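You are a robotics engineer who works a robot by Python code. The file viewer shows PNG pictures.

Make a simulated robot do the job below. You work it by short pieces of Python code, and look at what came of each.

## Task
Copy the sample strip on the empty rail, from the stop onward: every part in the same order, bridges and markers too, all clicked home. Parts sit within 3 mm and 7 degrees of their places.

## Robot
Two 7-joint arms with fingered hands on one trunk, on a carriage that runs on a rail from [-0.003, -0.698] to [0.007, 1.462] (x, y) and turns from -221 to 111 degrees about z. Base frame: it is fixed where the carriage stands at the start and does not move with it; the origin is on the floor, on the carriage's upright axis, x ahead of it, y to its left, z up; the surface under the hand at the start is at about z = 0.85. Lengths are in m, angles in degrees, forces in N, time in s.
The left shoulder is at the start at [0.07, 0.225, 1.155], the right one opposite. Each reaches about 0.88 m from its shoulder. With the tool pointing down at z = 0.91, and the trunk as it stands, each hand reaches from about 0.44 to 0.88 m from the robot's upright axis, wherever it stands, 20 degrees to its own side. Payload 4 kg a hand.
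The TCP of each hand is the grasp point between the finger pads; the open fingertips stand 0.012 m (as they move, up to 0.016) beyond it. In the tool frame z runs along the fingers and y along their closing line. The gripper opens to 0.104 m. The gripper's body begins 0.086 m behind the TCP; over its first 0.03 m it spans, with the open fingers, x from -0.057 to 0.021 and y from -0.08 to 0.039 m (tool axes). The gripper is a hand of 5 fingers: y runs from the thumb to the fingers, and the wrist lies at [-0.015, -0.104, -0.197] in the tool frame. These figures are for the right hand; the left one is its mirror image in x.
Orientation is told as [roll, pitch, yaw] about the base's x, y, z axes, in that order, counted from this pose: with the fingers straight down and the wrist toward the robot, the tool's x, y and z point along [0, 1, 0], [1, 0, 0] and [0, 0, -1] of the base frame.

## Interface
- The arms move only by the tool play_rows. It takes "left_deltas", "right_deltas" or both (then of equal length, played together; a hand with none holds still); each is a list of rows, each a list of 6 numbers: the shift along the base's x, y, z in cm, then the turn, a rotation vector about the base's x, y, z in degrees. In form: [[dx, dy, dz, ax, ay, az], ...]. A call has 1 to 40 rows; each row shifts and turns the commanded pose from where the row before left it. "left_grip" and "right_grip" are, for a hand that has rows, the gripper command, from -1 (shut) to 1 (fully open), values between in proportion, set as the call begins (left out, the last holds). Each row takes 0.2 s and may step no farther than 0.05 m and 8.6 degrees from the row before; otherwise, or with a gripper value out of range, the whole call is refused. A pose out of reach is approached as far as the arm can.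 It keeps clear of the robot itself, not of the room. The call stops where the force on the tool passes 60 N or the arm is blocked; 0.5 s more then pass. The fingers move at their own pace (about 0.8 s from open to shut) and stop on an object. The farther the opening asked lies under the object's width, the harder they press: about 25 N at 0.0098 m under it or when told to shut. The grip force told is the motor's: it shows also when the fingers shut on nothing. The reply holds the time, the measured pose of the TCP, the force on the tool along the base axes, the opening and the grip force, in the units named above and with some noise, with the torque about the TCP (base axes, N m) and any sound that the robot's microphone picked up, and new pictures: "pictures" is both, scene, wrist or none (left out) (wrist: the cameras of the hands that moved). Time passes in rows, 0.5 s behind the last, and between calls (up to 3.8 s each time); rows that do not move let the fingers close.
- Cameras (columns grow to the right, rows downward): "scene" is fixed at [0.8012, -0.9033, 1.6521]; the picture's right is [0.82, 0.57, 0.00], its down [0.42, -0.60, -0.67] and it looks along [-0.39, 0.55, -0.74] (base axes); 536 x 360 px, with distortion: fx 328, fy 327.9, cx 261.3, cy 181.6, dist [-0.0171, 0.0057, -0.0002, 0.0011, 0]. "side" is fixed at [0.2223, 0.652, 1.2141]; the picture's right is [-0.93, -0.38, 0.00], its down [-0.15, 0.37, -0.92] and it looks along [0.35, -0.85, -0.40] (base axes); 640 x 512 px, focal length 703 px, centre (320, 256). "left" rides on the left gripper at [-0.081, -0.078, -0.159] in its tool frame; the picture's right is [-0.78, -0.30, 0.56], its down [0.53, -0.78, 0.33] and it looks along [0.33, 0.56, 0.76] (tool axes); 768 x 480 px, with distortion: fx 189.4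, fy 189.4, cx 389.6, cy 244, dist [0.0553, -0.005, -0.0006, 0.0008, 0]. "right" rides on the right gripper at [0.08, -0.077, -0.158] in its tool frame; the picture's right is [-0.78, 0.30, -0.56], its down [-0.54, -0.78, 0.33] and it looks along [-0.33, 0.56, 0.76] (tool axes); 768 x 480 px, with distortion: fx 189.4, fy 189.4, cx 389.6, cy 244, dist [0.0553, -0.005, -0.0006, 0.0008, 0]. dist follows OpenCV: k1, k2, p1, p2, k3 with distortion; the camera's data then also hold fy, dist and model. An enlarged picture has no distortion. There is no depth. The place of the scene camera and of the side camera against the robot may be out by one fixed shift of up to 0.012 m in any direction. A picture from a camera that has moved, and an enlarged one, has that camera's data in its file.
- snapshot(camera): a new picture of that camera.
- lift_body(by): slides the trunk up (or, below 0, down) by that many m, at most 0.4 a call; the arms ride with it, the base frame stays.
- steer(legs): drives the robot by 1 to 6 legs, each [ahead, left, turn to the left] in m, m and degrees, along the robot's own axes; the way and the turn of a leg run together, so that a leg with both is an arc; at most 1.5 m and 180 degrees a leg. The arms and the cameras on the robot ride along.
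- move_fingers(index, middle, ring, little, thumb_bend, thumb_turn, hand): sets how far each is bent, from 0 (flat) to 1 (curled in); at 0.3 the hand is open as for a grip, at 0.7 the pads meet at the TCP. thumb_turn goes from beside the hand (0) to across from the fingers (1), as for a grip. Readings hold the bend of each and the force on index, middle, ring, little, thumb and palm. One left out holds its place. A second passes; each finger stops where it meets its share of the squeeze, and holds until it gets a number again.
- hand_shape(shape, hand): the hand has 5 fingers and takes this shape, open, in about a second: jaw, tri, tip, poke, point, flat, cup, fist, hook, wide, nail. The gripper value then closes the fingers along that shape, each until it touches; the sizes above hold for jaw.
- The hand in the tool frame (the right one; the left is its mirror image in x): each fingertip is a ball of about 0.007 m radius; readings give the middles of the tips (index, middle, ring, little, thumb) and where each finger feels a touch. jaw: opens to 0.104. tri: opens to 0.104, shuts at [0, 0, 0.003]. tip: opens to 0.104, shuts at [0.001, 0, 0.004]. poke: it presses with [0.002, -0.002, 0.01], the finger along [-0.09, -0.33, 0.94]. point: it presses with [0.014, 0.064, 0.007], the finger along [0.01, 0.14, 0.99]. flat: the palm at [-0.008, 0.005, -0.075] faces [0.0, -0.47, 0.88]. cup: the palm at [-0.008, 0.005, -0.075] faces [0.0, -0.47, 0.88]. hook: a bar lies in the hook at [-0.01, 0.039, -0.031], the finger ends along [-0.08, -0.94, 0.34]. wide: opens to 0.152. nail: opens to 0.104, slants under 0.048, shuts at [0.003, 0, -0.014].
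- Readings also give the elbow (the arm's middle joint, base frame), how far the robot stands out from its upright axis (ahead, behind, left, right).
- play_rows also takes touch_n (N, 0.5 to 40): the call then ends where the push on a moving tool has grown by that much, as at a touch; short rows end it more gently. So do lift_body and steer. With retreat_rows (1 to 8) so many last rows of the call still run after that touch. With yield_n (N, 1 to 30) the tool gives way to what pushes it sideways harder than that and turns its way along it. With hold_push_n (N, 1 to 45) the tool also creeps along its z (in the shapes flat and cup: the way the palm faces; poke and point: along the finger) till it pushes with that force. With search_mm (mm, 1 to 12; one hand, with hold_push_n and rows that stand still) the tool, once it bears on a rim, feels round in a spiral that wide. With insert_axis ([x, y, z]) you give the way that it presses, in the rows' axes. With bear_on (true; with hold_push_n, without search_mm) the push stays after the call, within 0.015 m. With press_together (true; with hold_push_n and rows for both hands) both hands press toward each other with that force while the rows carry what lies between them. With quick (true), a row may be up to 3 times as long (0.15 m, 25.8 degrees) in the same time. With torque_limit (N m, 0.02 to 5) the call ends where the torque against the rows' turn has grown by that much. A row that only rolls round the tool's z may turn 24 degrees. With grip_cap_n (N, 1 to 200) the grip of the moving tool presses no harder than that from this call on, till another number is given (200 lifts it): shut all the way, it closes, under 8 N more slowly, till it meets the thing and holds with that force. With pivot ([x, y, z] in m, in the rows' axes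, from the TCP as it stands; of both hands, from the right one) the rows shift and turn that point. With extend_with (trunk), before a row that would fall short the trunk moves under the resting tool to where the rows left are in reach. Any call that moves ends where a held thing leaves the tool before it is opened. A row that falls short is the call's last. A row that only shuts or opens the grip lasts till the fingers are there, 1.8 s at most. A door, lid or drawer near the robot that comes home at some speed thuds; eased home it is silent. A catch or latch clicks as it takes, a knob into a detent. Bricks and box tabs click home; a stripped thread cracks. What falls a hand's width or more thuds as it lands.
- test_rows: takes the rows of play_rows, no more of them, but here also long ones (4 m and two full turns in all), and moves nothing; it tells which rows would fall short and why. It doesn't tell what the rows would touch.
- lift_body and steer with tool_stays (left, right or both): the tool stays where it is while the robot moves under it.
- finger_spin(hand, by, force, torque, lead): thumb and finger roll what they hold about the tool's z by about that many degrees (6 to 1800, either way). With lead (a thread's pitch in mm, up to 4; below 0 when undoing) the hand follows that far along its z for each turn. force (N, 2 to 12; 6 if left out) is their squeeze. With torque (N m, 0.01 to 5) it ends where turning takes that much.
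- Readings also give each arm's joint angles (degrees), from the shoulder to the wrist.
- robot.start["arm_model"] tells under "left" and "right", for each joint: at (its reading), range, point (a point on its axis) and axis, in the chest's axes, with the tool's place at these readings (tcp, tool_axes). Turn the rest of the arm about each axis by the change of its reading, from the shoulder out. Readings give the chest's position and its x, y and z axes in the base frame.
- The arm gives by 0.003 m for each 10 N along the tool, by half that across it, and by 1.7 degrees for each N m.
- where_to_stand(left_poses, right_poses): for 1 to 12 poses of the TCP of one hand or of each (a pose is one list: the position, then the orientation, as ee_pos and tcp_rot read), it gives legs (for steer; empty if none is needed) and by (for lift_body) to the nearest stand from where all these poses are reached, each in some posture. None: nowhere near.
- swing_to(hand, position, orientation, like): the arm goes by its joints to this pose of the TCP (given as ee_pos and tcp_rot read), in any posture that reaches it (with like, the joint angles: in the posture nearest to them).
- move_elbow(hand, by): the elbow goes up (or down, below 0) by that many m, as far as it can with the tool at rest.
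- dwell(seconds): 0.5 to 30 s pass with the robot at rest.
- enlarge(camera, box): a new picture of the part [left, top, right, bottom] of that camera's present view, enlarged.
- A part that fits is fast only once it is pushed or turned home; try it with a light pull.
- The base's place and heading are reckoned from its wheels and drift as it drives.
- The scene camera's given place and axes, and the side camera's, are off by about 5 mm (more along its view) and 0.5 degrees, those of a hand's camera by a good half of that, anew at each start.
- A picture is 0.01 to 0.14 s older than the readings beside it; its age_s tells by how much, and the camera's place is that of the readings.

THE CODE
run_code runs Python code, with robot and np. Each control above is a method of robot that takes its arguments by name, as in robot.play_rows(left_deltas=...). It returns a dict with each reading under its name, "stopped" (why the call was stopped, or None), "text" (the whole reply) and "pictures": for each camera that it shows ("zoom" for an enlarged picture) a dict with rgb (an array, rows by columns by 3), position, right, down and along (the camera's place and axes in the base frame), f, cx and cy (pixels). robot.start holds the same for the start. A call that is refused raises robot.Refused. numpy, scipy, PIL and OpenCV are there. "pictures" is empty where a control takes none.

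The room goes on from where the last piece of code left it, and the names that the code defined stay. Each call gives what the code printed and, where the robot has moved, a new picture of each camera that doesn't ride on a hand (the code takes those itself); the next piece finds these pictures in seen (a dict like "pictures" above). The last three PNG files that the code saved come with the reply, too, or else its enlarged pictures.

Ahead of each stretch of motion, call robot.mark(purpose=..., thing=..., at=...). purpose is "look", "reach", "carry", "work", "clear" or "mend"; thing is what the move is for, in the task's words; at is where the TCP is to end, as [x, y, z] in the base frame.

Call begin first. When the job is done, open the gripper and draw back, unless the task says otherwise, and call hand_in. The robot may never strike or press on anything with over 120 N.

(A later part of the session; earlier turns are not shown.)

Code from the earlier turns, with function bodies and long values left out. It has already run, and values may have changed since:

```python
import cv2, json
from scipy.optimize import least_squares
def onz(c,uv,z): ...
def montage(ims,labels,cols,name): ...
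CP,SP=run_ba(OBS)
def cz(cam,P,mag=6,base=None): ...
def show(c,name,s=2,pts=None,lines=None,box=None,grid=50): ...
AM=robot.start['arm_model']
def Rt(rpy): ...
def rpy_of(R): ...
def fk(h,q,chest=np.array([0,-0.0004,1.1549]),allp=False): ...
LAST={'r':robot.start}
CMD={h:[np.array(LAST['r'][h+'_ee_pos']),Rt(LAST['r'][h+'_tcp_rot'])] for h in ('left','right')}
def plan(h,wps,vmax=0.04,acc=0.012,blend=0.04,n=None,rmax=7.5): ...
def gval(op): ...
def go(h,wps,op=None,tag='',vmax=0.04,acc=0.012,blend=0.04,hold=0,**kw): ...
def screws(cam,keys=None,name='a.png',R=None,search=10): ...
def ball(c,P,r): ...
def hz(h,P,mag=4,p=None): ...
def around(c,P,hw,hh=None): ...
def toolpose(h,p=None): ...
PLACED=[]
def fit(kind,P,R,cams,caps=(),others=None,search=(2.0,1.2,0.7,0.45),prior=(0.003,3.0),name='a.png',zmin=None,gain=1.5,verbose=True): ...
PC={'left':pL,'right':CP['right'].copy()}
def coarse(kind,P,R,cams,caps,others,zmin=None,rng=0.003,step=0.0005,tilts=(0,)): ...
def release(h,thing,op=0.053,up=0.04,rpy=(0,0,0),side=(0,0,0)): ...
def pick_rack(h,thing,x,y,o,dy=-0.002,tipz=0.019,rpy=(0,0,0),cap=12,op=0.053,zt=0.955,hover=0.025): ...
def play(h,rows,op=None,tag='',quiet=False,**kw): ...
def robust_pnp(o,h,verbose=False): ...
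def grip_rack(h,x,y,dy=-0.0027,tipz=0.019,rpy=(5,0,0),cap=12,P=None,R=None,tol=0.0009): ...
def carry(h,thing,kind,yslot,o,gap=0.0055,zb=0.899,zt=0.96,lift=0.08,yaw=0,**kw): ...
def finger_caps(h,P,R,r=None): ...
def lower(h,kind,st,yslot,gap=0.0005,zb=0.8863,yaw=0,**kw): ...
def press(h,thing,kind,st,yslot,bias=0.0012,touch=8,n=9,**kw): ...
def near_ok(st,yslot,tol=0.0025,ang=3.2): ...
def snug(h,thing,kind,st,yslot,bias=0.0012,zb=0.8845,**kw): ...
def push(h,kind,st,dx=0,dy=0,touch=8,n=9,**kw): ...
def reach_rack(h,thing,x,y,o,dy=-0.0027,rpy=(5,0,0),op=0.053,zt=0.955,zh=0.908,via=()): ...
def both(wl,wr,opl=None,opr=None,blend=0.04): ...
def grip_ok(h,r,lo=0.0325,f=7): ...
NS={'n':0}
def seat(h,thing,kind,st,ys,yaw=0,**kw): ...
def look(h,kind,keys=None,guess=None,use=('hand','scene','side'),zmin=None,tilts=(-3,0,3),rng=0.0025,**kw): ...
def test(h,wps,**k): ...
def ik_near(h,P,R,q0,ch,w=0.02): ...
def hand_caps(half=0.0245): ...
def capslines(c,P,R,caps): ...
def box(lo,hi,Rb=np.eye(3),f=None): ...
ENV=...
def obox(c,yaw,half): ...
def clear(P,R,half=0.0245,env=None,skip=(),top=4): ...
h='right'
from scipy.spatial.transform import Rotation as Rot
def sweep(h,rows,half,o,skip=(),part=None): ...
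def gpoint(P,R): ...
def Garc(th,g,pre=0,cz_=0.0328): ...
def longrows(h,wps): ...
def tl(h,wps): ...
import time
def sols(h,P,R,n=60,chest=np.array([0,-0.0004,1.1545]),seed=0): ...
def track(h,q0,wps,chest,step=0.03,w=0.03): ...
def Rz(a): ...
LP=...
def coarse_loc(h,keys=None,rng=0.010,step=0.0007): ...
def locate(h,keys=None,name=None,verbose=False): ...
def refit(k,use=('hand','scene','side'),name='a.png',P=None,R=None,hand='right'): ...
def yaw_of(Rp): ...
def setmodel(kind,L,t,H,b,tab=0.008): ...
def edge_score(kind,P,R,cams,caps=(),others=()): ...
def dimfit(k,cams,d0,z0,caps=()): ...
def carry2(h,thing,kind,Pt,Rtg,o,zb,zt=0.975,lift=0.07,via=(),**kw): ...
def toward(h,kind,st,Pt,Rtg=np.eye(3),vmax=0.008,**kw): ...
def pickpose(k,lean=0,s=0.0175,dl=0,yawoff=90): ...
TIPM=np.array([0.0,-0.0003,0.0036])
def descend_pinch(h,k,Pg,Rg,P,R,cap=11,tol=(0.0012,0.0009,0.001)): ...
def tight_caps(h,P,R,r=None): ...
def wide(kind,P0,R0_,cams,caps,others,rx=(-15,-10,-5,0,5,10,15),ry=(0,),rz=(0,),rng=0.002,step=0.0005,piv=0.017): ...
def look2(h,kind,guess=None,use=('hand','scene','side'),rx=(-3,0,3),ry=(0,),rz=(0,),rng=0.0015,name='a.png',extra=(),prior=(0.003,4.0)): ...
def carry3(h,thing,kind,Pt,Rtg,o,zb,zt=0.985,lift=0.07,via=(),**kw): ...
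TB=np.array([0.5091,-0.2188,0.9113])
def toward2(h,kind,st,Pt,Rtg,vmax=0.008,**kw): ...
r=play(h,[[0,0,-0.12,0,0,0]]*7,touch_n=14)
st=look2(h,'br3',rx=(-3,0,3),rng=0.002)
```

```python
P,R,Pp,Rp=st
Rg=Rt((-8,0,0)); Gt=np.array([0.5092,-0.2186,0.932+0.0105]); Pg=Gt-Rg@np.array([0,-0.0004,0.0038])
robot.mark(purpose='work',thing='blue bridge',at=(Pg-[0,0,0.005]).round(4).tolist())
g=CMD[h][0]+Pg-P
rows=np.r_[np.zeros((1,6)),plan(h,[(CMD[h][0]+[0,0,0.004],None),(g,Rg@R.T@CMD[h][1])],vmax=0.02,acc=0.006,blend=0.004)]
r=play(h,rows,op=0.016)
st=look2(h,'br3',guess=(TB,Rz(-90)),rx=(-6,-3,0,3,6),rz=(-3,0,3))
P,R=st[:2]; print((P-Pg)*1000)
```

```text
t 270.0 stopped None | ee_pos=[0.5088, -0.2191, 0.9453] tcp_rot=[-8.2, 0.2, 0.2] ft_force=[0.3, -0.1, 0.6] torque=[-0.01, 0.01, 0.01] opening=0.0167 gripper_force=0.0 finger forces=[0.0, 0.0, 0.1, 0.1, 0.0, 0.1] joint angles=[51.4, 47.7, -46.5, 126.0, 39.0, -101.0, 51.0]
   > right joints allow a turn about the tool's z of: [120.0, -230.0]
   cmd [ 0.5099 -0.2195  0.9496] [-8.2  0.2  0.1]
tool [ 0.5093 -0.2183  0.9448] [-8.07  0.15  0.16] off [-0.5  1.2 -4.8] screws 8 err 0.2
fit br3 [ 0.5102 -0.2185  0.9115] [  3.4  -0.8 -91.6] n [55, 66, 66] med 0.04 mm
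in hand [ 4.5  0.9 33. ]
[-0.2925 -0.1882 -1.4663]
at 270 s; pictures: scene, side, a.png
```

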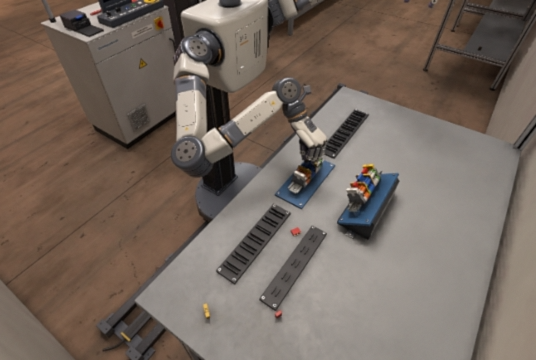

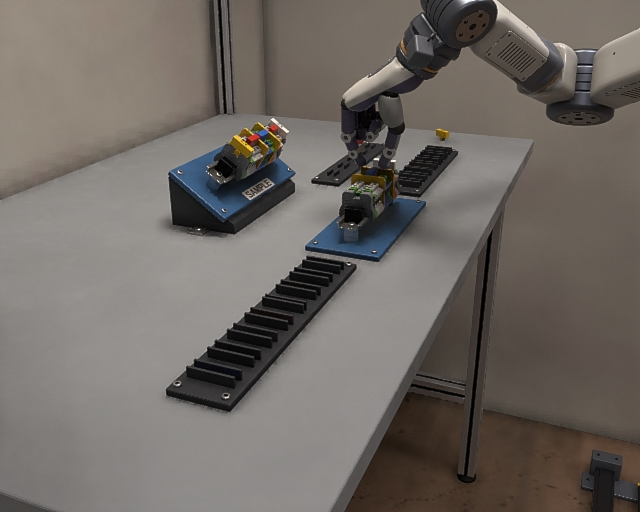

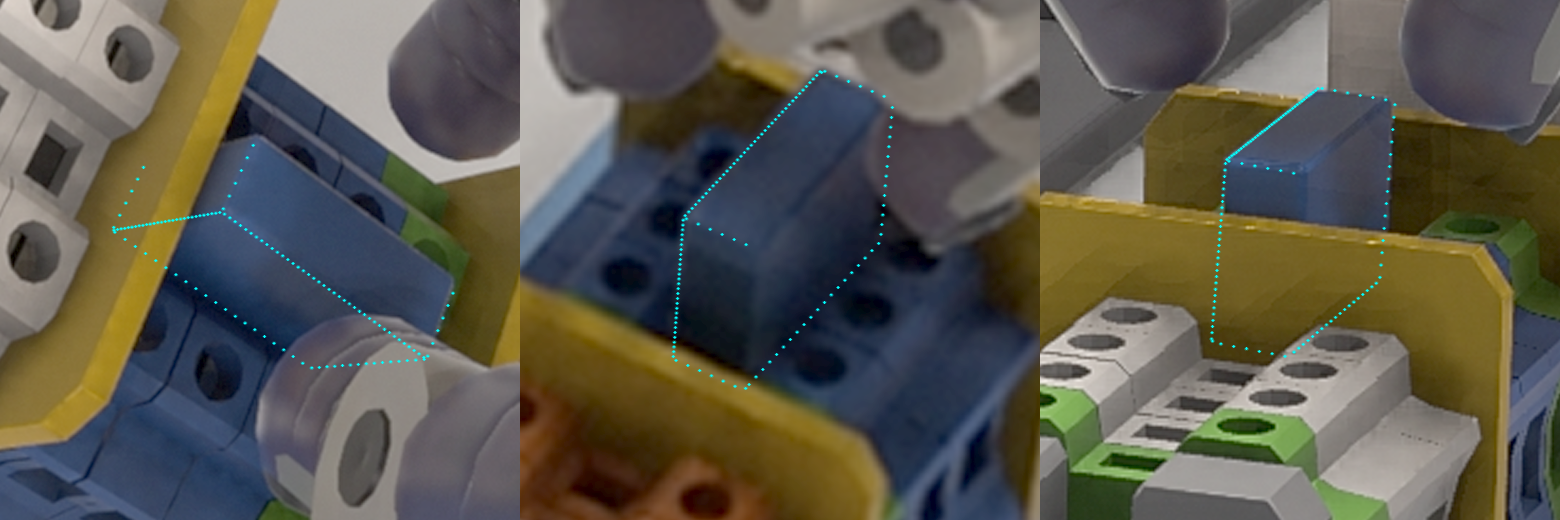

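```python
r=play(h,[[0.02,0,0.03,0,0,0],[0,0,0,0,0,0],[0,0,0,0,0,0]],op=0,grip_cap_n=11,quiet=True); print(r['right_fingertips'],r['right_ft_force'])
r=play(h,[[0,0,-0.14,0,0,0]]*9,touch_n=10)
print(r.get('right_touch'),r['right_fingertips'])
st=look2(h,'br3',guess=(TB,Rz(-90)),rx=(-6,-3,0,3,6),rz=(-3,0,3))
```

```text
[[0.002, 0.0043, 0.0038], [-0.0082, -0.0041, -0.0551], [-0.0251, -0.007, -0.0618], [-0.0365, -0.007, -0.0669], [-0.0009, -0.0051, 0.0034]] [-0.7, 0.0, -0.1]
t 274.0 stopped stopped in row 8 (right hand): the force on the tool changed by as much as was asked; the commanded pose now lies on the row's line, as far along as the tool got | ee_pos=[0.5089, -0.2202, 0.9442] tcp_rot=[-8.1, -0.6, 0.1] ft_force=[0.5, 0.0, 2.3] torque=[-0.01, 0.0, -0.02] opening=0.0002 gripper_force=11.4 finger forces=[0.0, 0.1, 0.1, 0.0, 0.0, 0.0] joint angles=[50.9, 47.7, -46.7, 126.1, 37.9, -100.5, 51.2]
   > right joints allow a turn about the tool's z of: [120.0, -230.0]
   > heard: snap
   > stopped in row 8 (right hand): the force on the tool changed by as much as was asked; the commanded pose now lies on the row's line, as far along as the tool got
   cmd [ 0.5101 -0.2195  0.9488] [-8.2  0.2  0.1]
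None [[0.0028, 0.0048, 0.004], [-0.009, -0.0025, -0.0588], [-0.0244, -0.0034, -0.065], [-0.0377, -0.0053, -0.0705], [-0.0017, -0.0051, 0.003]]
tool [ 0.5105 -0.2182  0.9427] [-8.12 -0.53  0.  ] off [ 0.5  1.3 -6.1] screws 9 err 0.1
fit br3 [ 0.509  -0.2189  0.9124] [ -0.2  -0.3 -90.9] n [18, 55, 36] med 0.08 mm
in hand [ 3.6 -1.8 30.1]
at 274 s; pictures: scene, side, a.png
```

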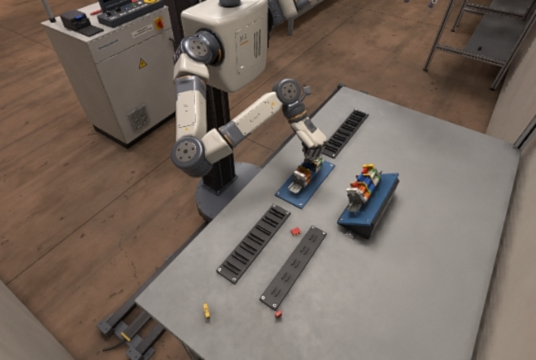

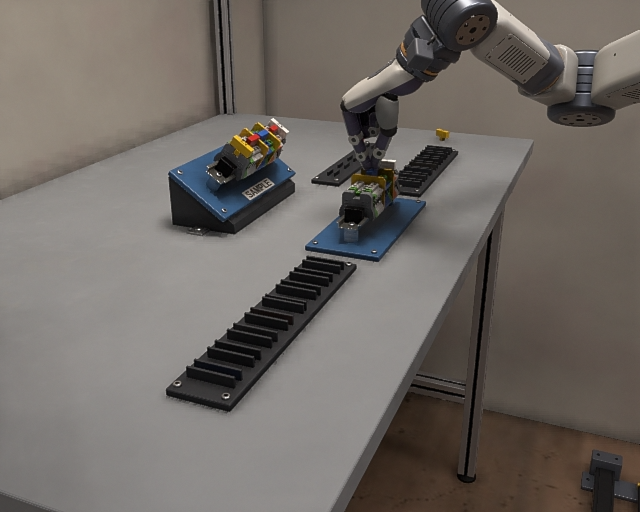

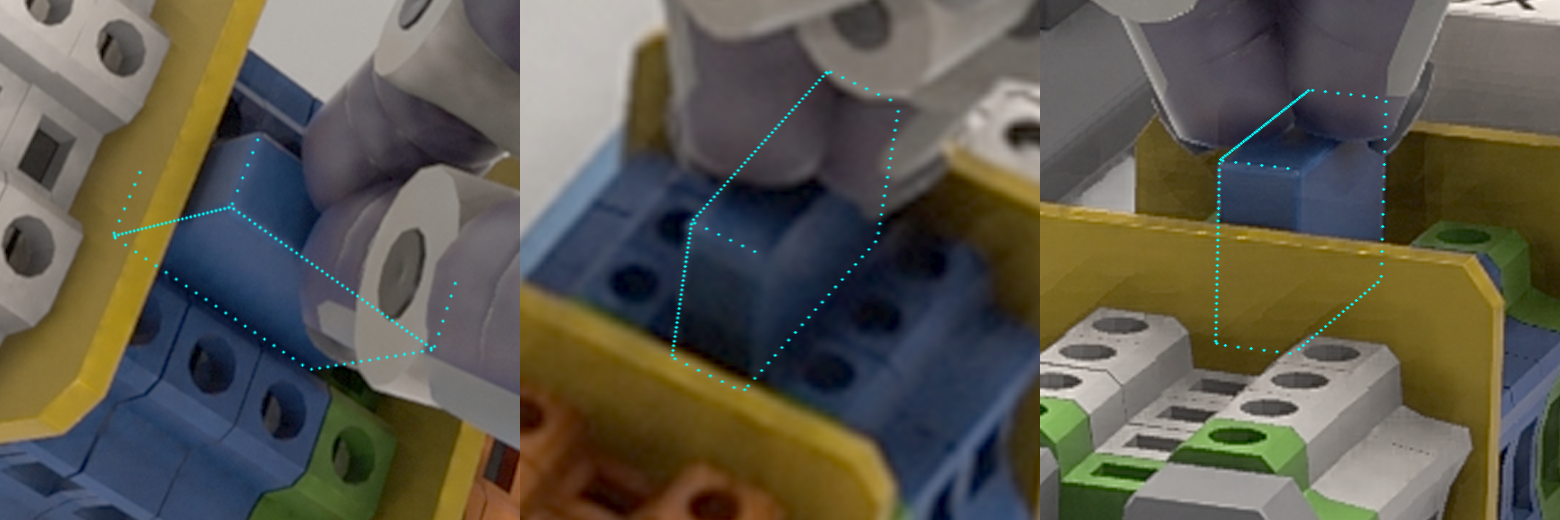

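```python
PLACED.append(('br3',np.array([0.5091,-0.2188,0.9115]),Rz(-90))); ENV['bblue']=obox([0.5091,-0.2188,0.923],0,[0.0038,0.0122,0.009])
def pickpose(k,lean=0,s=0.0185,dl=0,yawoff=90,pitch=-6.5):
    kind,Pp,Rp=LP[k]; Rg=Rz(yaw_of(Rp)+yawoff)@Rt((lean,pitch,0)); Gt=Pp+[0,0,s]+Rg[:,0]*dl
    return Gt-Rg@TIPM,Rg
Pg,Rg=pickpose('red2',yawoff=-92,dl=-0.001); print(Pg,rpy_of(Rg),clear(Pg,Rg,0.0165,skip=('red2',)))
o=np.array([0.001,0.003,-0.004]); hov=Pg+[0,0,0.022]
robot.mark(purpose='reach',thing='short red bridge',at=Pg.round(4).tolist())
w=[(CMD[h][0]+[0,-0.003,0.035],None),(hov+[-0.012,0.02,0.06]-o,Rg),(hov-o,None)]
rows=plan(h,w,blend=0.03,vmax=0.045); t=robot.test_rows(right_deltas=np.r_[rows,[[0,0,-2.5,0,0,0]]].tolist())['text']; print(len(rows),t[:200])
if 'every row is in reach' in t:
    r=play(h,rows,op=0.020)
    P,R=locate(h,verbose=True); print((P-Pg)*1000,r['right_fingertips'])
    Pp,Rp=refit('red2',P=P,R=R)
    Q=np.array([0.5091,-0.2188,0.921]); fit('br3',TB,Rz(-90),[cz('scene',Q),cz('side',Q)],others=PLACED[:-1],name='b.png',search=(1,0.7,0.5,0.4))
```

```text
[ 0.6745 -0.6444  0.8714] [  0.   -6.5 -24.2] [(1.7, 'ttip', 'tray'), (9.0, 't3', 'tray'), (9.5, 'ttip', 'table'), (13.1, 'itip', 'table')]
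16 every row is in reach
right fingertips at the last pose, as now bent (base frame): [[0.678, -0.646, 0.863], [0.661, -0.652, 0.925], [0.652, -0.665, 0.931], [0.646, -0.676, 0.936], [0.668, -0.646, 0.86
t 277.6 stopped None | ee_pos=[0.6722, -0.6473, 0.8929] tcp_rot=[-0.1, -6.7, -23.9] ft_force=[-0.6, 0.2, 0.8] torque=[-0.02, 0.0, 0.01] opening=0.0203 gripper_force=0.0 finger forces=[0.0, 0.0, 0.0, 0.0, 0.0, 0.0] joint angles=[55.0, 53.5, -30.6, 47.9, 50.2, -53.4, 6.8]
   > right joints allow a turn about the tool's z of: [70.0, -30.0]
   cmd [ 0.6735 -0.6474  0.8974] [ -0.   -6.5 -24.2]
FEW SCREWS ['R3', 'S2', 'S3']
coarse shift [1.9 1.2 0.5] score 2.1 of 3
FEW SCREWS ['R3', 'S2', 'S3']
[-2.9365 -0.4474 20.0765] [[0.0004, 0.0168, 0.0041], [-0.0094, -0.0028, -0.0474], [-0.0254, -0.0073, -0.0547], [-0.0361, -0.0077, -0.0615], [0.0007, -0.0188, 0.0029]]
fit br2 [ 0.6745 -0.6419  0.8498] [-0.   0.2 68.1] n [37, 7, 115] med 0.05 mm
fit br3 [ 0.5096 -0.2193  0.9118] [  1.9  -0.7 -90.8] n [107, 63] med 0.07 mm
at 278 s; pictures: scene, side, a.png, b.png
```

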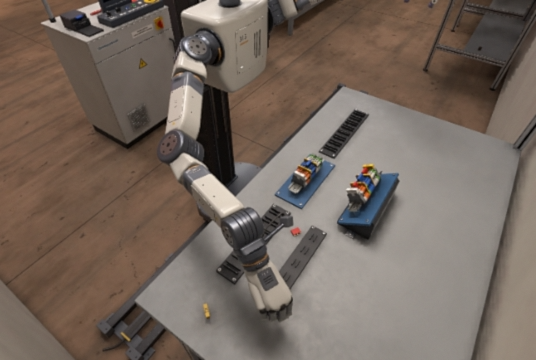

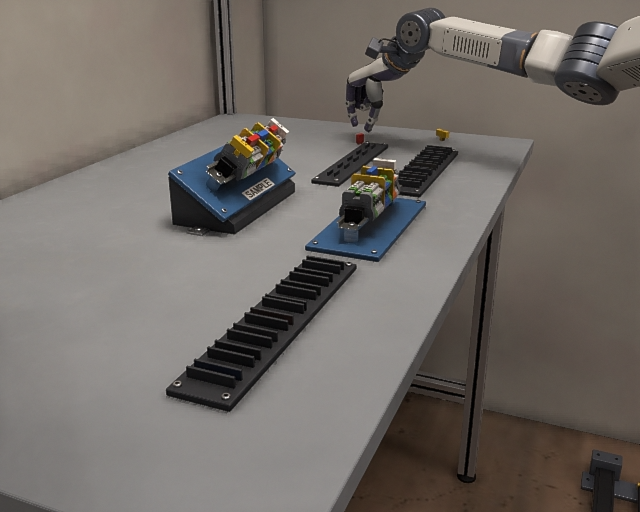

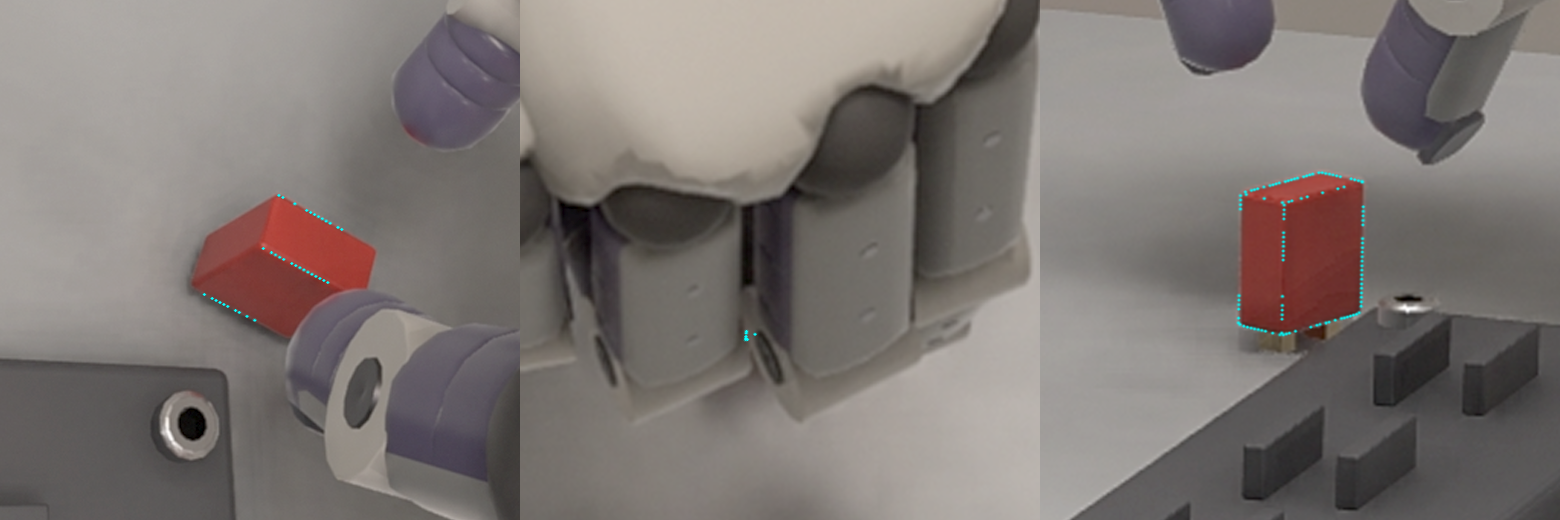

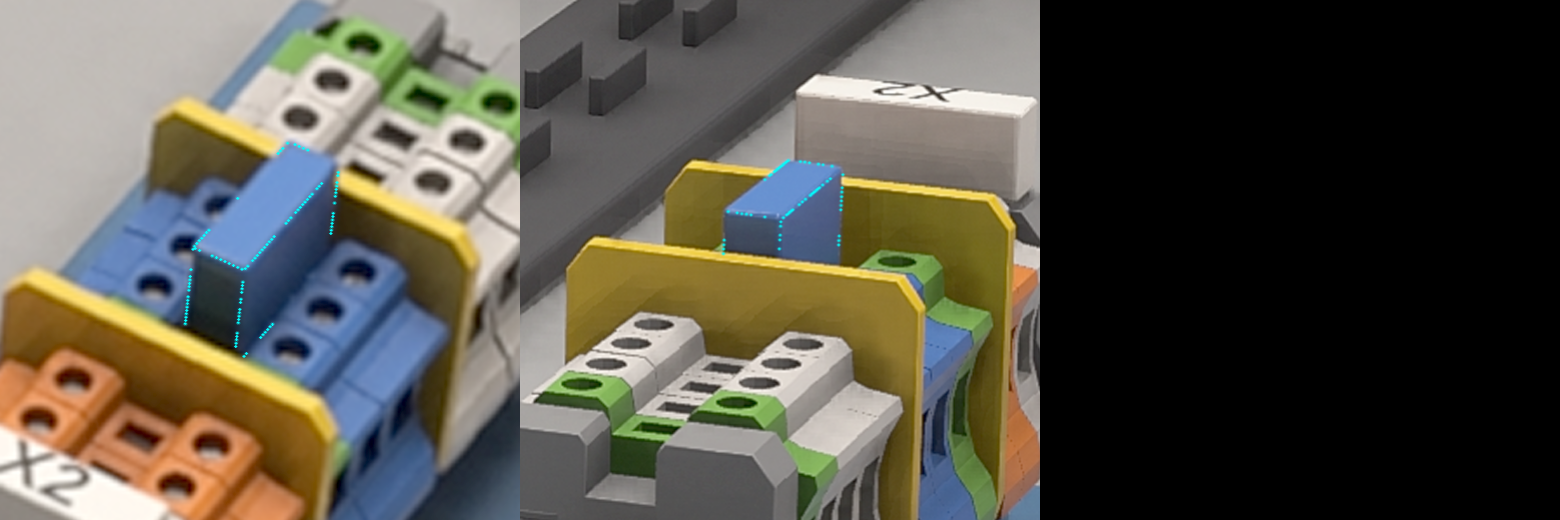

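```python
LP['red2']=('br2',np.array([0.675,-0.6435,0.8493]),Rz(67.8))
def _loc(h,keys=None,name=None,verbose=False):
    o,raw,_=screws(h,keys or list(SP),name=name); e=None
    if len(o)>=NS.get('min',4): p,o,e=robust_pnp(o,h,verbose)
    NS['n']=len(o)
    if len(o)<NS.get('min',4) or e.max()>0.7:
        NS['n']=0; print('FEW SCREWS',[q[1] for q in o]); PC[h]=CP[h].copy(); return toolpose(h,PC[h])
    PC[h]=p; P,R=toolpose(h,p); print('tool',P,rpy_of(R).round(2),'off',((P-CMD[h][0])*1000).round(1),'screws',len(o),'err %.1f'%e.max()); return P,R
NS['min']=3
P,R=locate(h,verbose=True)
Pp,Rp=refit('red2',P=P,R=R,use=('hand','side'))
Pg,Rg=pickpose('red2',yawoff=-92,dl=-0.0015,pitch=-3.5,s=0.0185); print(Pg,(P-Pg)*1000,clear(Pg,Rg,0.0145,skip=('red2',)))
t=np.array(LAST['r']['right_fingertips'])@R.T+P; cs=cz('side',Pp+[0,0,0.025]); show(cs,'b.png',s=3,box=around(cs,Pp+[0,0,0.025],120),lines=[ball(cs,t[0],0.0067),ball(cs,t[4],0.0078)])
```

```text
['R3', 'S2', 'S3'] [0.1 0.4 0.2]
tool [ 0.6732 -0.6438  0.8911] [ -0.03  -6.87 -23.84] off [-0.3  3.6 -6.3] screws 3 err 0.4
fit br2 [ 0.6749 -0.6435  0.8495] [ 0.2  0.6 68. ] n [74, 114] med 0.07 mm
[ 0.6744 -0.6449  0.8716] [-1.2095  1.1247 19.5658] [(3.1, 'ttip', 'tray'), (10.5, 't3', 'tray'), (10.7, 'ttip', 'table'), (12.3, 'itip', 'table')]
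at 278 s; pictures: a.png, b.png
```

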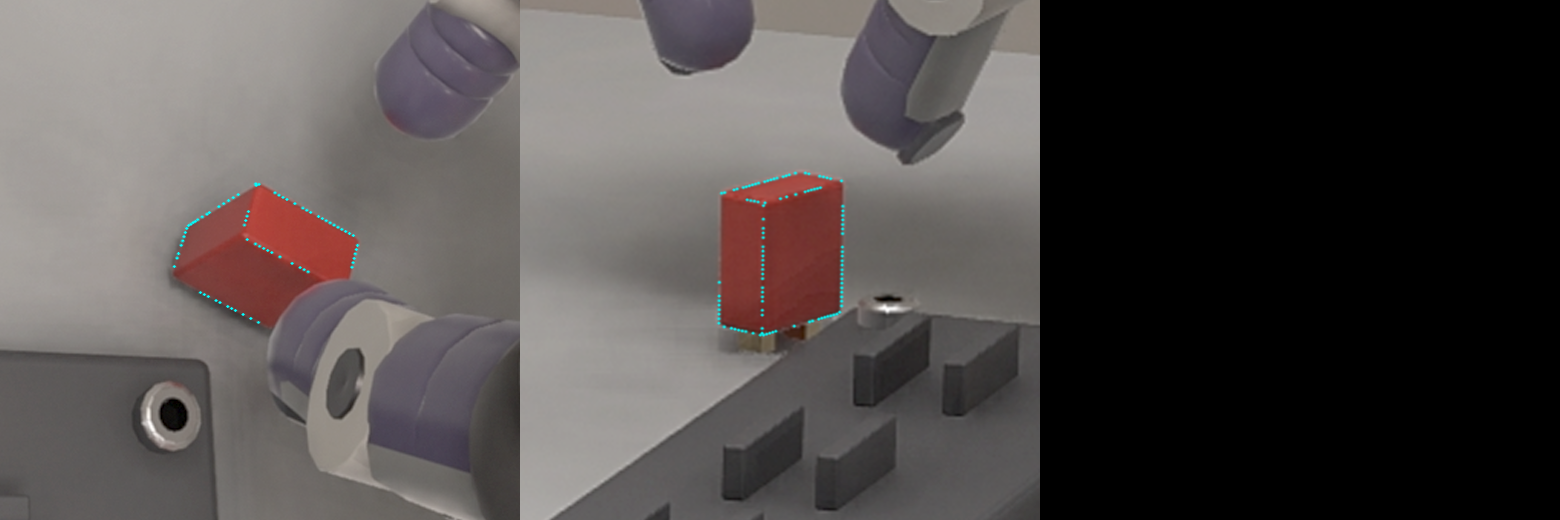

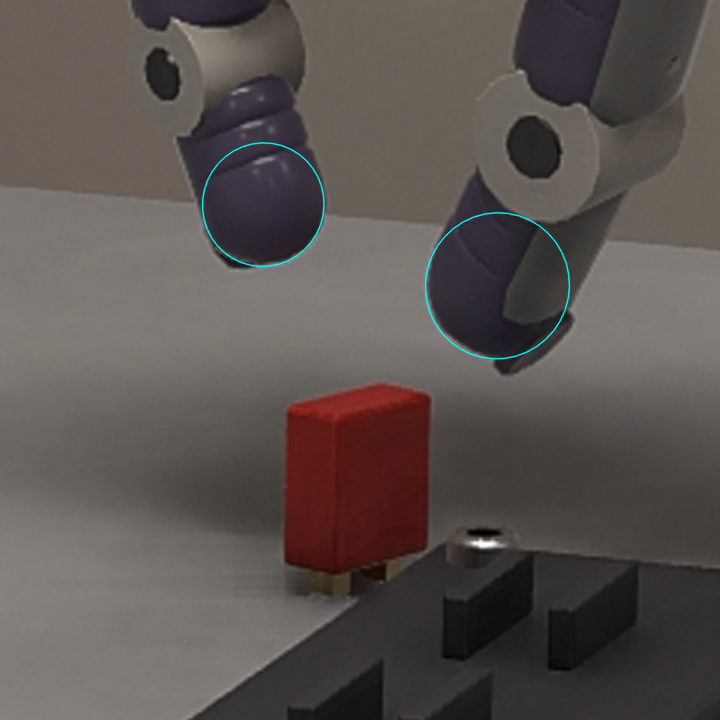

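```python
g=CMD[h][0]+Pg-P; dR=Rg@R.T
r=go(h,[(np.r_[g[:2],0.3*g[2]+0.7*CMD[h][0][2]],dR@CMD[h][1]),(g,None)],op=0.016,vmax=0.008,acc=0.004,blend=0.008)
P,R=locate(h); e=R.T@(P-Pg); print('err in tool axes',(e*1000).round(1),rpy_of(R).round(1),r['right_fingertips'])
t=np.array(LAST['r']['right_fingertips'])@R.T+P; Q=Pp+[0,0,0.015]; cs=cz('side',Q); c_=hz(h,Q,6,PC[h])
montage([cv2.resize(show(c,None,s=3,box=around(c,Q,w_),lines=[ball(c,t[0],0.0067),ball(c,t[4],0.0078)]),(700,700)) for c,w_ in ((c_,150),(cs,100))],['',''],2,'a.png')
```

```text
t 279.1 stopped None | ee_pos=[0.6727, -0.6477, 0.8714] tcp_rot=[0.0, -3.3, -24.3] ft_force=[0.0, -0.3, 0.3] torque=[-0.03, 0.01, 0.06] opening=0.0137 gripper_force=0.1 finger forces=[0.1, 0.1, 0.0, 0.0, 0.0, 0.1] joint angles=[58.3, 50.2, -31.3, 40.2, 50.4, -54.1, 2.8]
   > right joints allow a turn about the tool's z of: [60.0, -20.0]
   cmd [ 0.6747 -0.6485  0.8778] [  0.   -3.1 -24.3]
FEW SCREWS ['S2', 'S3']
coarse shift [-0.2  1.9  1.2] score 1.4 of 2
err in tool axes [-0.4  1.4  0.3] [  0.2  -3.4 -24.3] [[0.0002, 0.0168, 0.0048], [-0.0087, -0.0042, -0.0475], [-0.0254, -0.0073, -0.0547], [-0.0361, -0.0077, -0.0615], [-0.0003, -0.0157, 0.0032]]
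at 279 s; pictures: scene, side, a.png
```

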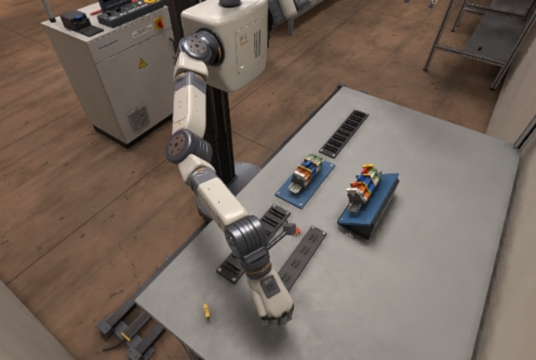

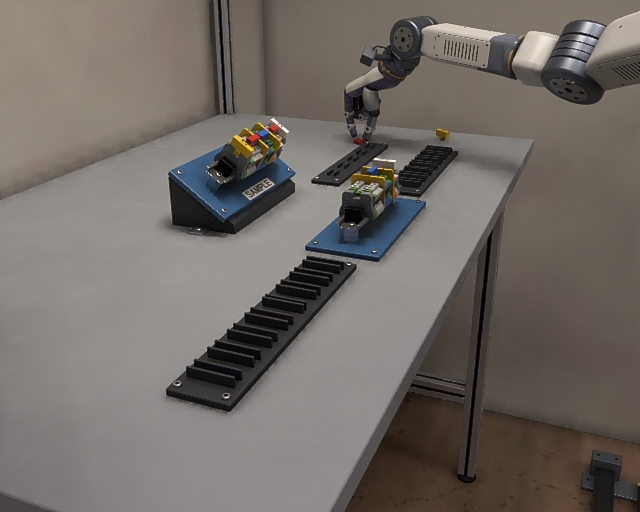

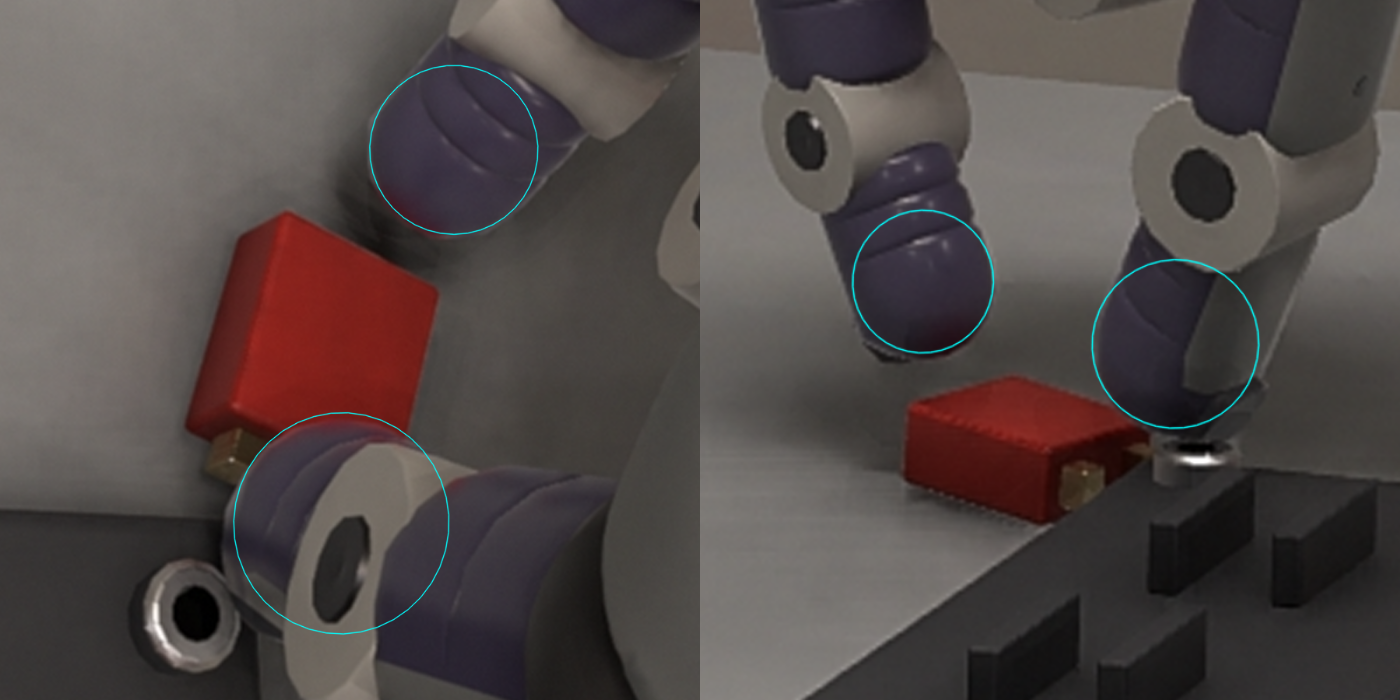

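```python
NS['min']=2; P,R=locate(h,verbose=True); NS['min']=3
u2=np.array([np.cos(np.radians(-22)),np.sin(np.radians(-22)),0]); l2=np.array([-u2[1],u2[0],0])
def flatR(u): 
    u=np.array(u,float); lx=np.array([u[1],-u[0],0]); return np.c_[lx,np.cross(u,lx),u]
R2=flatR(u2); P2=np.array([0.675,-0.6435,0.8531])+u2*0.001
Q=P2+u2*0.01; cams=[hz(h,Q,6,PC[h]),cz('side',Q)]; caps=tight_caps(h,P,R)
g_=wide('br2',P2,R2,cams,caps,[],rx=(0,),ry=(-15,-10,-5,0,5,10,15),rz=(0,),rng=0.005,step=0.0007,piv=0.01)
Pp,Rp=fit('br2',g_[0],g_[1],cams,caps,others=[],search=(1.0,0.7,0.5,0.4),name='a.png')
print('u',Rp[:,2],np.degrees(np.arctan2(Rp[1,2],Rp[0,2]))); LP['red2']=('br2',Pp,Rp)
print(LP['red3'][1],LP['red3'][2])
rl=LAST['r']; print(rl['left_joint angles'],rl['right_joint angles'],rl['robot x, y, heading'] if 'robot x, y, heading' in rl else [k for k in rl])
```

```text
['S2', 'S3'] [0. 0.]
tool [ 0.6752 -0.6445  0.8712] [  0.25  -3.43 -24.3 ] off [ 0.5  4.  -6.7] screws 2 err 0.0
fit br2 [ 0.6718 -0.6415  0.8539] [ -91.2   -0.7 -126.6] n [20, 51] med 0.01 mm
u [ 0.8023 -0.5965 -0.0206] -36.63077499579988
[ 0.5959 -0.4201  0.8535] [[ 0.5165  0.0036 -0.8562]
 [ 0.856  -0.0243  0.5163]
 [-0.019  -0.9997 -0.0156]]
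[118.7, 34.1, -72.7, 75.3, 80.1, -100.4, 39.4] [58.3, 50.2, -31.3, 40.2, 50.4, -54.1, 2.8] [0.0036, -0.0002, -0.1]
at 279 s; pictures: a.png
```

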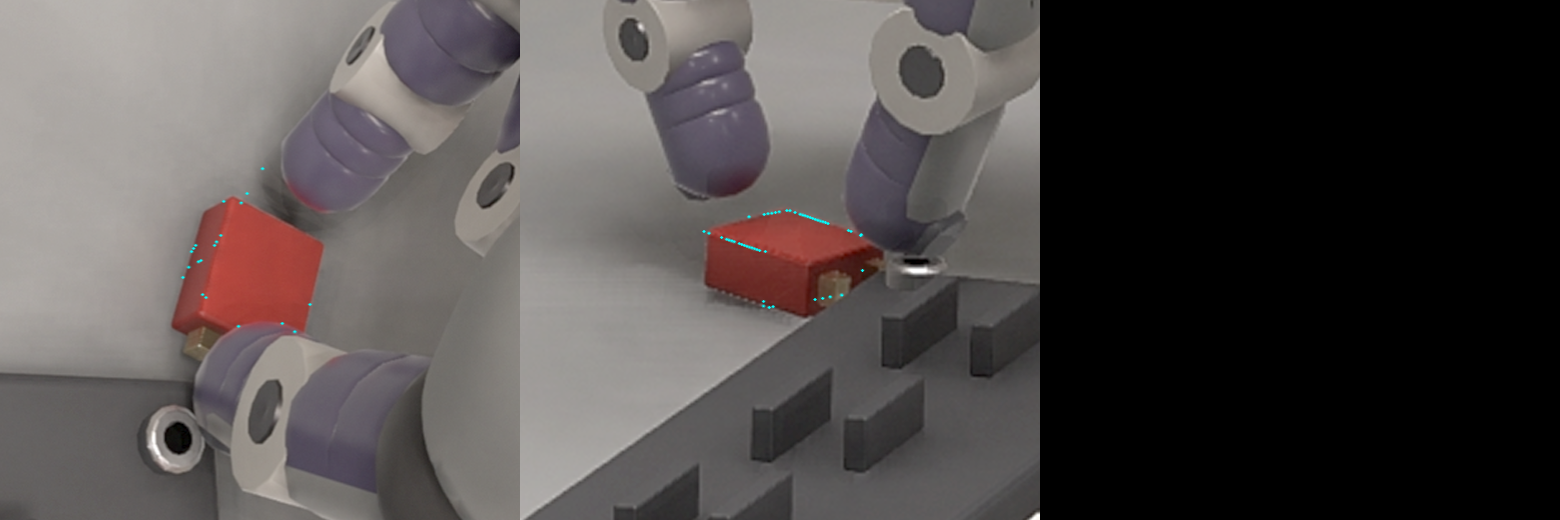

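```python
c=cams[0]; ppm=c['f']/((Pp-c['position'])@c['along'])/1000; hw=34*ppm; bx=around(c,Pp+Rp@[0,0,0.0108],hw); s_=260/hw
A_=[onz(c,np.array(p)/s_+bx[:2],0.8568) for p in ((233,197),(323,244),(199,322))]; print(A_,np.linalg.norm(A_[0]-A_[1]),np.linalg.norm(A_[0]-A_[2]))
l=A_[1]-A_[0]; l/=np.linalg.norm(l); u2=np.array([-l[1],l[0],0]); u2*=np.sign(u2[0])
P2=(A_[0]+A_[1])/2-u2*0.0205; P2[2]=0.8531
Pp,Rp=fit('br2',P2,flatR(u2),cams,caps,others=[],search=(1.2,0.8,0.5,0.4),name='a.png',prior=(0.002,2))
print('u',Rp[:,2],np.degrees(np.arctan2(Rp[1,2],Rp[0,2]))); LP['red2']=('br2',Pp,Rp)
```

```text
[array([ 0.6878, -0.6423,  0.8568]), array([ 0.6826, -0.6564,  0.8568]), array([ 0.6706, -0.6359,  0.8568])] 0.015117310781830578 0.018344401321367186
fit br2 [ 0.666  -0.642   0.8534] [ -89.2   -0.3 -109.8] n [72, 40] med 0.04 mm
u [ 0.9408 -0.3388  0.0136] -19.803626399341358
at 279 s; pictures: a.png
```

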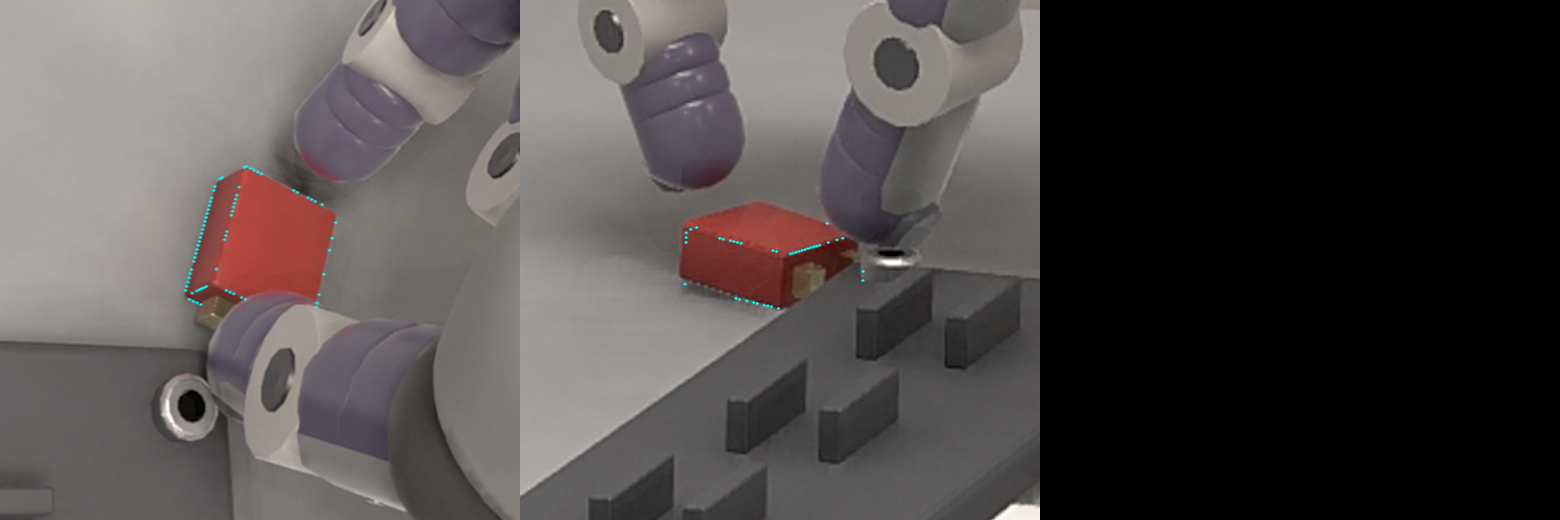

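```python
def trackb(h,q0,wps,base,step=0.05):
    y,th,dz=base; Rb=Rz(th); t=np.array([0.0036+0.0046*y,y,0]); chs=np.array([-0.0036,-0.0002,1.1545+dz])
    return track(h,q0,[(Rb.T@(np.array(p)-t),Rb.T@(Rt(rp) if np.ndim(rp)==1 else rp)) for p,rp in wps],chs,step=step)
def handover_R(az,rollR):
    RR=Rz(az)@Rt((rollR,0,0)); RL=np.c_[RR[:,1],-RR[:,2],-RR[:,0]]; return RR,RL
qR=LAST['r']['right_joint angles']; qL=LAST['r']['left_joint angles']
t0=time.time()
for base in ((-0.28,0,0),(-0.30,12,0)):
    for az,ro,HP in ((20,50,(0.53,-0.42,0.95)),):
        RR,RL=handover_R(az,ro); print(base,az,ro,np.linalg.det(RL),rpy_of(RL).round())
        wr=[('up',(0.675,-0.645,0.92),(0,0,-24)),('red2',(0.6745,-0.645,0.861),(0,0,-110)),('ho',HP,RR),('red3',(0.588,-0.415,0.861),(0,0,59)),('ho',HP,RR),('X1',(0.531,-0.736,0.87),(0,0,-36)),('X1p',(0.509,-0.162,0.93),(0,0,0))]
        wl=[('mid',(0.55,-0.15,1.1),(0,0,-30)),('ho',HP,RL),('r2',(0.509,-0.253,0.935),(0,-6,0)),('r3',(0.509,-0.189,0.935),(0,-6,0))]
        for hh,q,w in (('right',qR,wr),('left',qL,wl)):
            for (n_,_,_),x in zip(w,trackb(hh,q,[(p,rp) for _,p,rp in w],base)): print('  ',hh,n_,x)
print(time.time()-t0)
```

```text
(-0.28, 0, 0) 20 50 0.9999999999999996 [ -0. -40. -70.]
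   right up (array([ 55.,  42., -39.,  84.,  33., -84.,  45.]), np.float64(0.0), 31)
   right red2 (array([  67.,   16.,  -41.,   39.,   10., -113.,  112.]), np.float64(0.0), 2)
   right ho (array([ 31.,  43., -22., 104.,  89., -65.,  25.]), np.float64(0.0), 0)
   right red3 (array([ 48.,  35., -43.,  92.,  69., -73., -21.]), np.float64(0.0), 42)
   right ho (array([ 31.,  43., -22., 104.,  89., -65.,  25.]), np.float64(0.0), 40)
   right X1 (array([ 25.,  66., -25., 108.,  37., -81.,  63.]), np.float64(0.0), 31)
   right X1p (array([  71.,    0.,  -76.,   96.,   34., -103.,   81.]), np.float64(0.1), 5)
   left mid (array([ 98.,  46., -74., 107.,  82., -77.,  33.]), np.float64(0.0), 19)
   left ho (array([ 70.,  27., -86., 100.,  56., -12.,  15.]), np.float64(0.0), 30)
   left r2 (array([  62.,   23.,  -68.,  120.,   27., -104.,   74.]), np.float64(0.0), 11)
   left r3 (array([ 61.,  35., -66., 125.,  31., -99.,  72.]), np.float64(0.0), 14)
(-0.3, 12, 0) 20 50 0.9999999999999996 [ -0. -40. -70.]
   right up (array([ 42.,  61., -31.,  95.,  39., -84.,  53.]), np.float64(0.0), 31)
   right red2 (array([  70.,   43.,  -68.,   60.,   46., -115.,  131.]), np.float64(0.0), 0)
   right ho (array([ 51.,  80., -63., 113., 116., -30.,  19.]), np.float64(0.0), 3)
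   right red3 (array([ 62.,  61., -71., 103.,  81., -51.,  -9.]), np.float64(0.0), 33)
   right ho (array([ 52.,  80., -64., 113., 117., -30.,  19.]), np.float64(0.0), 31)
   right X1 (array([ 49.,  96., -68., 117.,  46., -63.,  86.]), np.float64(0.0), 23)
   right X1p (array([  78.,   13.,  -82.,  104.,   43., -103.,   94.]), np.float64(0.0), 8)
   left mid (array([ 97.,  31., -74.,  97.,  83., -74.,  25.]), np.float64(0.0), 19)
   left ho (array([ 62.,  12., -76.,  90.,  87., -22., -25.]), np.float64(0.1), 35)
   left r2 (array([  53.,    8.,  -60.,  112.,   18., -102.,   56.]), np.float64(0.1), 13)
   left r3 (array([ 52.,  18., -56., 117.,  23., -99.,  53.]), np.float64(0.0), 14)
9.830715417861938
at 279 s; pictures: none, as the robot has not moved
```

```python
def bestq(h,p,R,base,q0):
    y,th,dz=base; Rb=Rz(th); t=np.array([0.0036+0.0046*y,y,0]); chs=np.array([-0.0036,-0.0002,1.1545+dz]); P_=Rb.T@(np.array(p)-t); R_=Rb.T@R
    rg=np.array(AM[h]['range']); mid=rg.mean(1); half=(rg[:,1]-rg[:,0])/2
    def f(q):
        a,b=fk(h,q,chs); return np.r_[(a-P_)*1000,np.degrees(Rot.from_matrix(b@R_.T).as_rotvec())*3,(q-q0)*0.003,((q-mid)/half)**7*0.6]
    s=least_squares(f,np.array(q0,float),bounds=(rg[:,0],rg[:,1]),max_nfev=40); return s.x,np.linalg.norm(s.fun[:6]),(half-abs(s.x-mid)).min()
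t0=time.time()
for y in (-0.15,-0.22,-0.28):
    for th in (0,10,20):
        for dz in (0,0.08):
            b=(y,th,dz); o_=[]
            for hh,p,rp,q0 in (('right',(0.6745,-0.645,0.861),(0,0,-110),[65,25,-45,45,15,-105,115]),('right',(0.509,-0.162,0.93),(0,0,0),[70,10,-75,100,35,-100,80]),('left',(0.509,-0.253,0.935),(0,-6,0),[60,20,-65,115,25,-100,70]),('left',(0.53,-0.40,0.95),(0,-40,-70),[70,27,-86,100,56,-12,15])):
                q,e,m=bestq(hh,p,Rt(rp),b,q0); o_.append('%3.0f%s(q4 %3.0f)'%(m,'!' if e>1 else ' ',q[3]))
            print(b,o_)
print(time.time()-t0)
print(robot.where_to_stand(right_poses=[[0.6745,-0.645,0.861,0,0,-110],[0.588,-0.415,0.861,0,0,59],[0.531,-0.736,0.87,0,0,-36],[0.509,-0.162,0.93,0,0,0]],left_poses=[[0.53,-0.40,0.95,0,-40,-70],[0.509,-0.253,0.935,0,-6,0]])['text'])
```

```text
(-0.15, 0, 0) [' 18 (q4  22)', ' 21 (q4 115)', ' 22 (q4 102)', ' 31 (q4  88)']
(-0.15, 0, 0.08) ['  5!(q4   7)', ' 27 (q4 112)', ' 20 (q4  99)', ' 30 (q4  81)']
(-0.15, 10, 0) ['  8 (q4  46)', ' 21 (q4 123)', ' 16 (q4  94)', ' 19 (q4  77)']
(-0.15, 10, 0.08) [' 19 (q4  36)', ' 20 (q4 120)', ' 17 (q4  91)', ' 17 (q4  70)']
(-0.15, 20, 0) ['  5 (q4  58)', ' 13 (q4 131)', '  5 (q4  86)', '  6 (q4  66)']
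(-0.15, 20, 0.08) [' 16 (q4  50)', ' 16 (q4 128)', '  6 (q4  82)', '  4 (q4  58)']
(-0.22, 0, 0) [' 10 (q4  35)', ' 21 (q4 106)', ' 18 (q4 113)', ' 43 (q4  97)']
(-0.22, 0, 0.08) [' 15 (q4  17)', ' 23 (q4 103)', ' 18 (q4 109)', ' 42 (q4  90)']
(-0.22, 10, 0) ['  6 (q4  54)', ' 20 (q4 114)', ' 24 (q4 104)', ' 30 (q4  87)']
(-0.22, 10, 0.08) [' 13 (q4  45)', ' 21 (q4 111)', ' 25 (q4 101)', ' 28 (q4  80)']
(-0.22, 20, 0) ['  3 (q4  65)', ' 21 (q4 123)', ' 17 (q4  96)', ' 15 (q4  76)']
(-0.22, 20, 0.08) [' 10 (q4  58)', ' 17 (q4 120)', ' 17 (q4  93)', ' 13 (q4  69)']
(-0.28, 0, 0) ['  7 (q4  39)', ' 25 (q4  96)', ' 18 (q4 120)', ' 42 (q4 102)']
(-0.28, 0, 0.08) [' 16 (q4  25)', ' 23 (q4  93)', ' 21 (q4 116)', ' 49 (q4  95)']
(-0.28, 10, 0) ['  6 (q4  57)', ' 18 (q4 105)', ' 24 (q4 111)', ' 39 (q4  92)']
(-0.28, 10, 0.08) [' 10 (q4  49)', ' 23 (q4 102)', ' 26 (q4 108)', ' 36 (q4  86)']
(-0.28, 20, 0) ['  9 (q4  69)', ' 20 (q4 114)', ' 26 (q4 103)', ' 23 (q4  82)']
(-0.28, 20, 0.08) ['  9 (q4  62)', ' 22 (q4 111)', ' 27 (q4 100)', ' 21 (q4  75)']
12.943639039993286
legs: [[-0.0011, -0.2298, 0.0], [0.0, 0.0, 15.0]]
by: 0.0
at 279 s; pictures: scene, side
```

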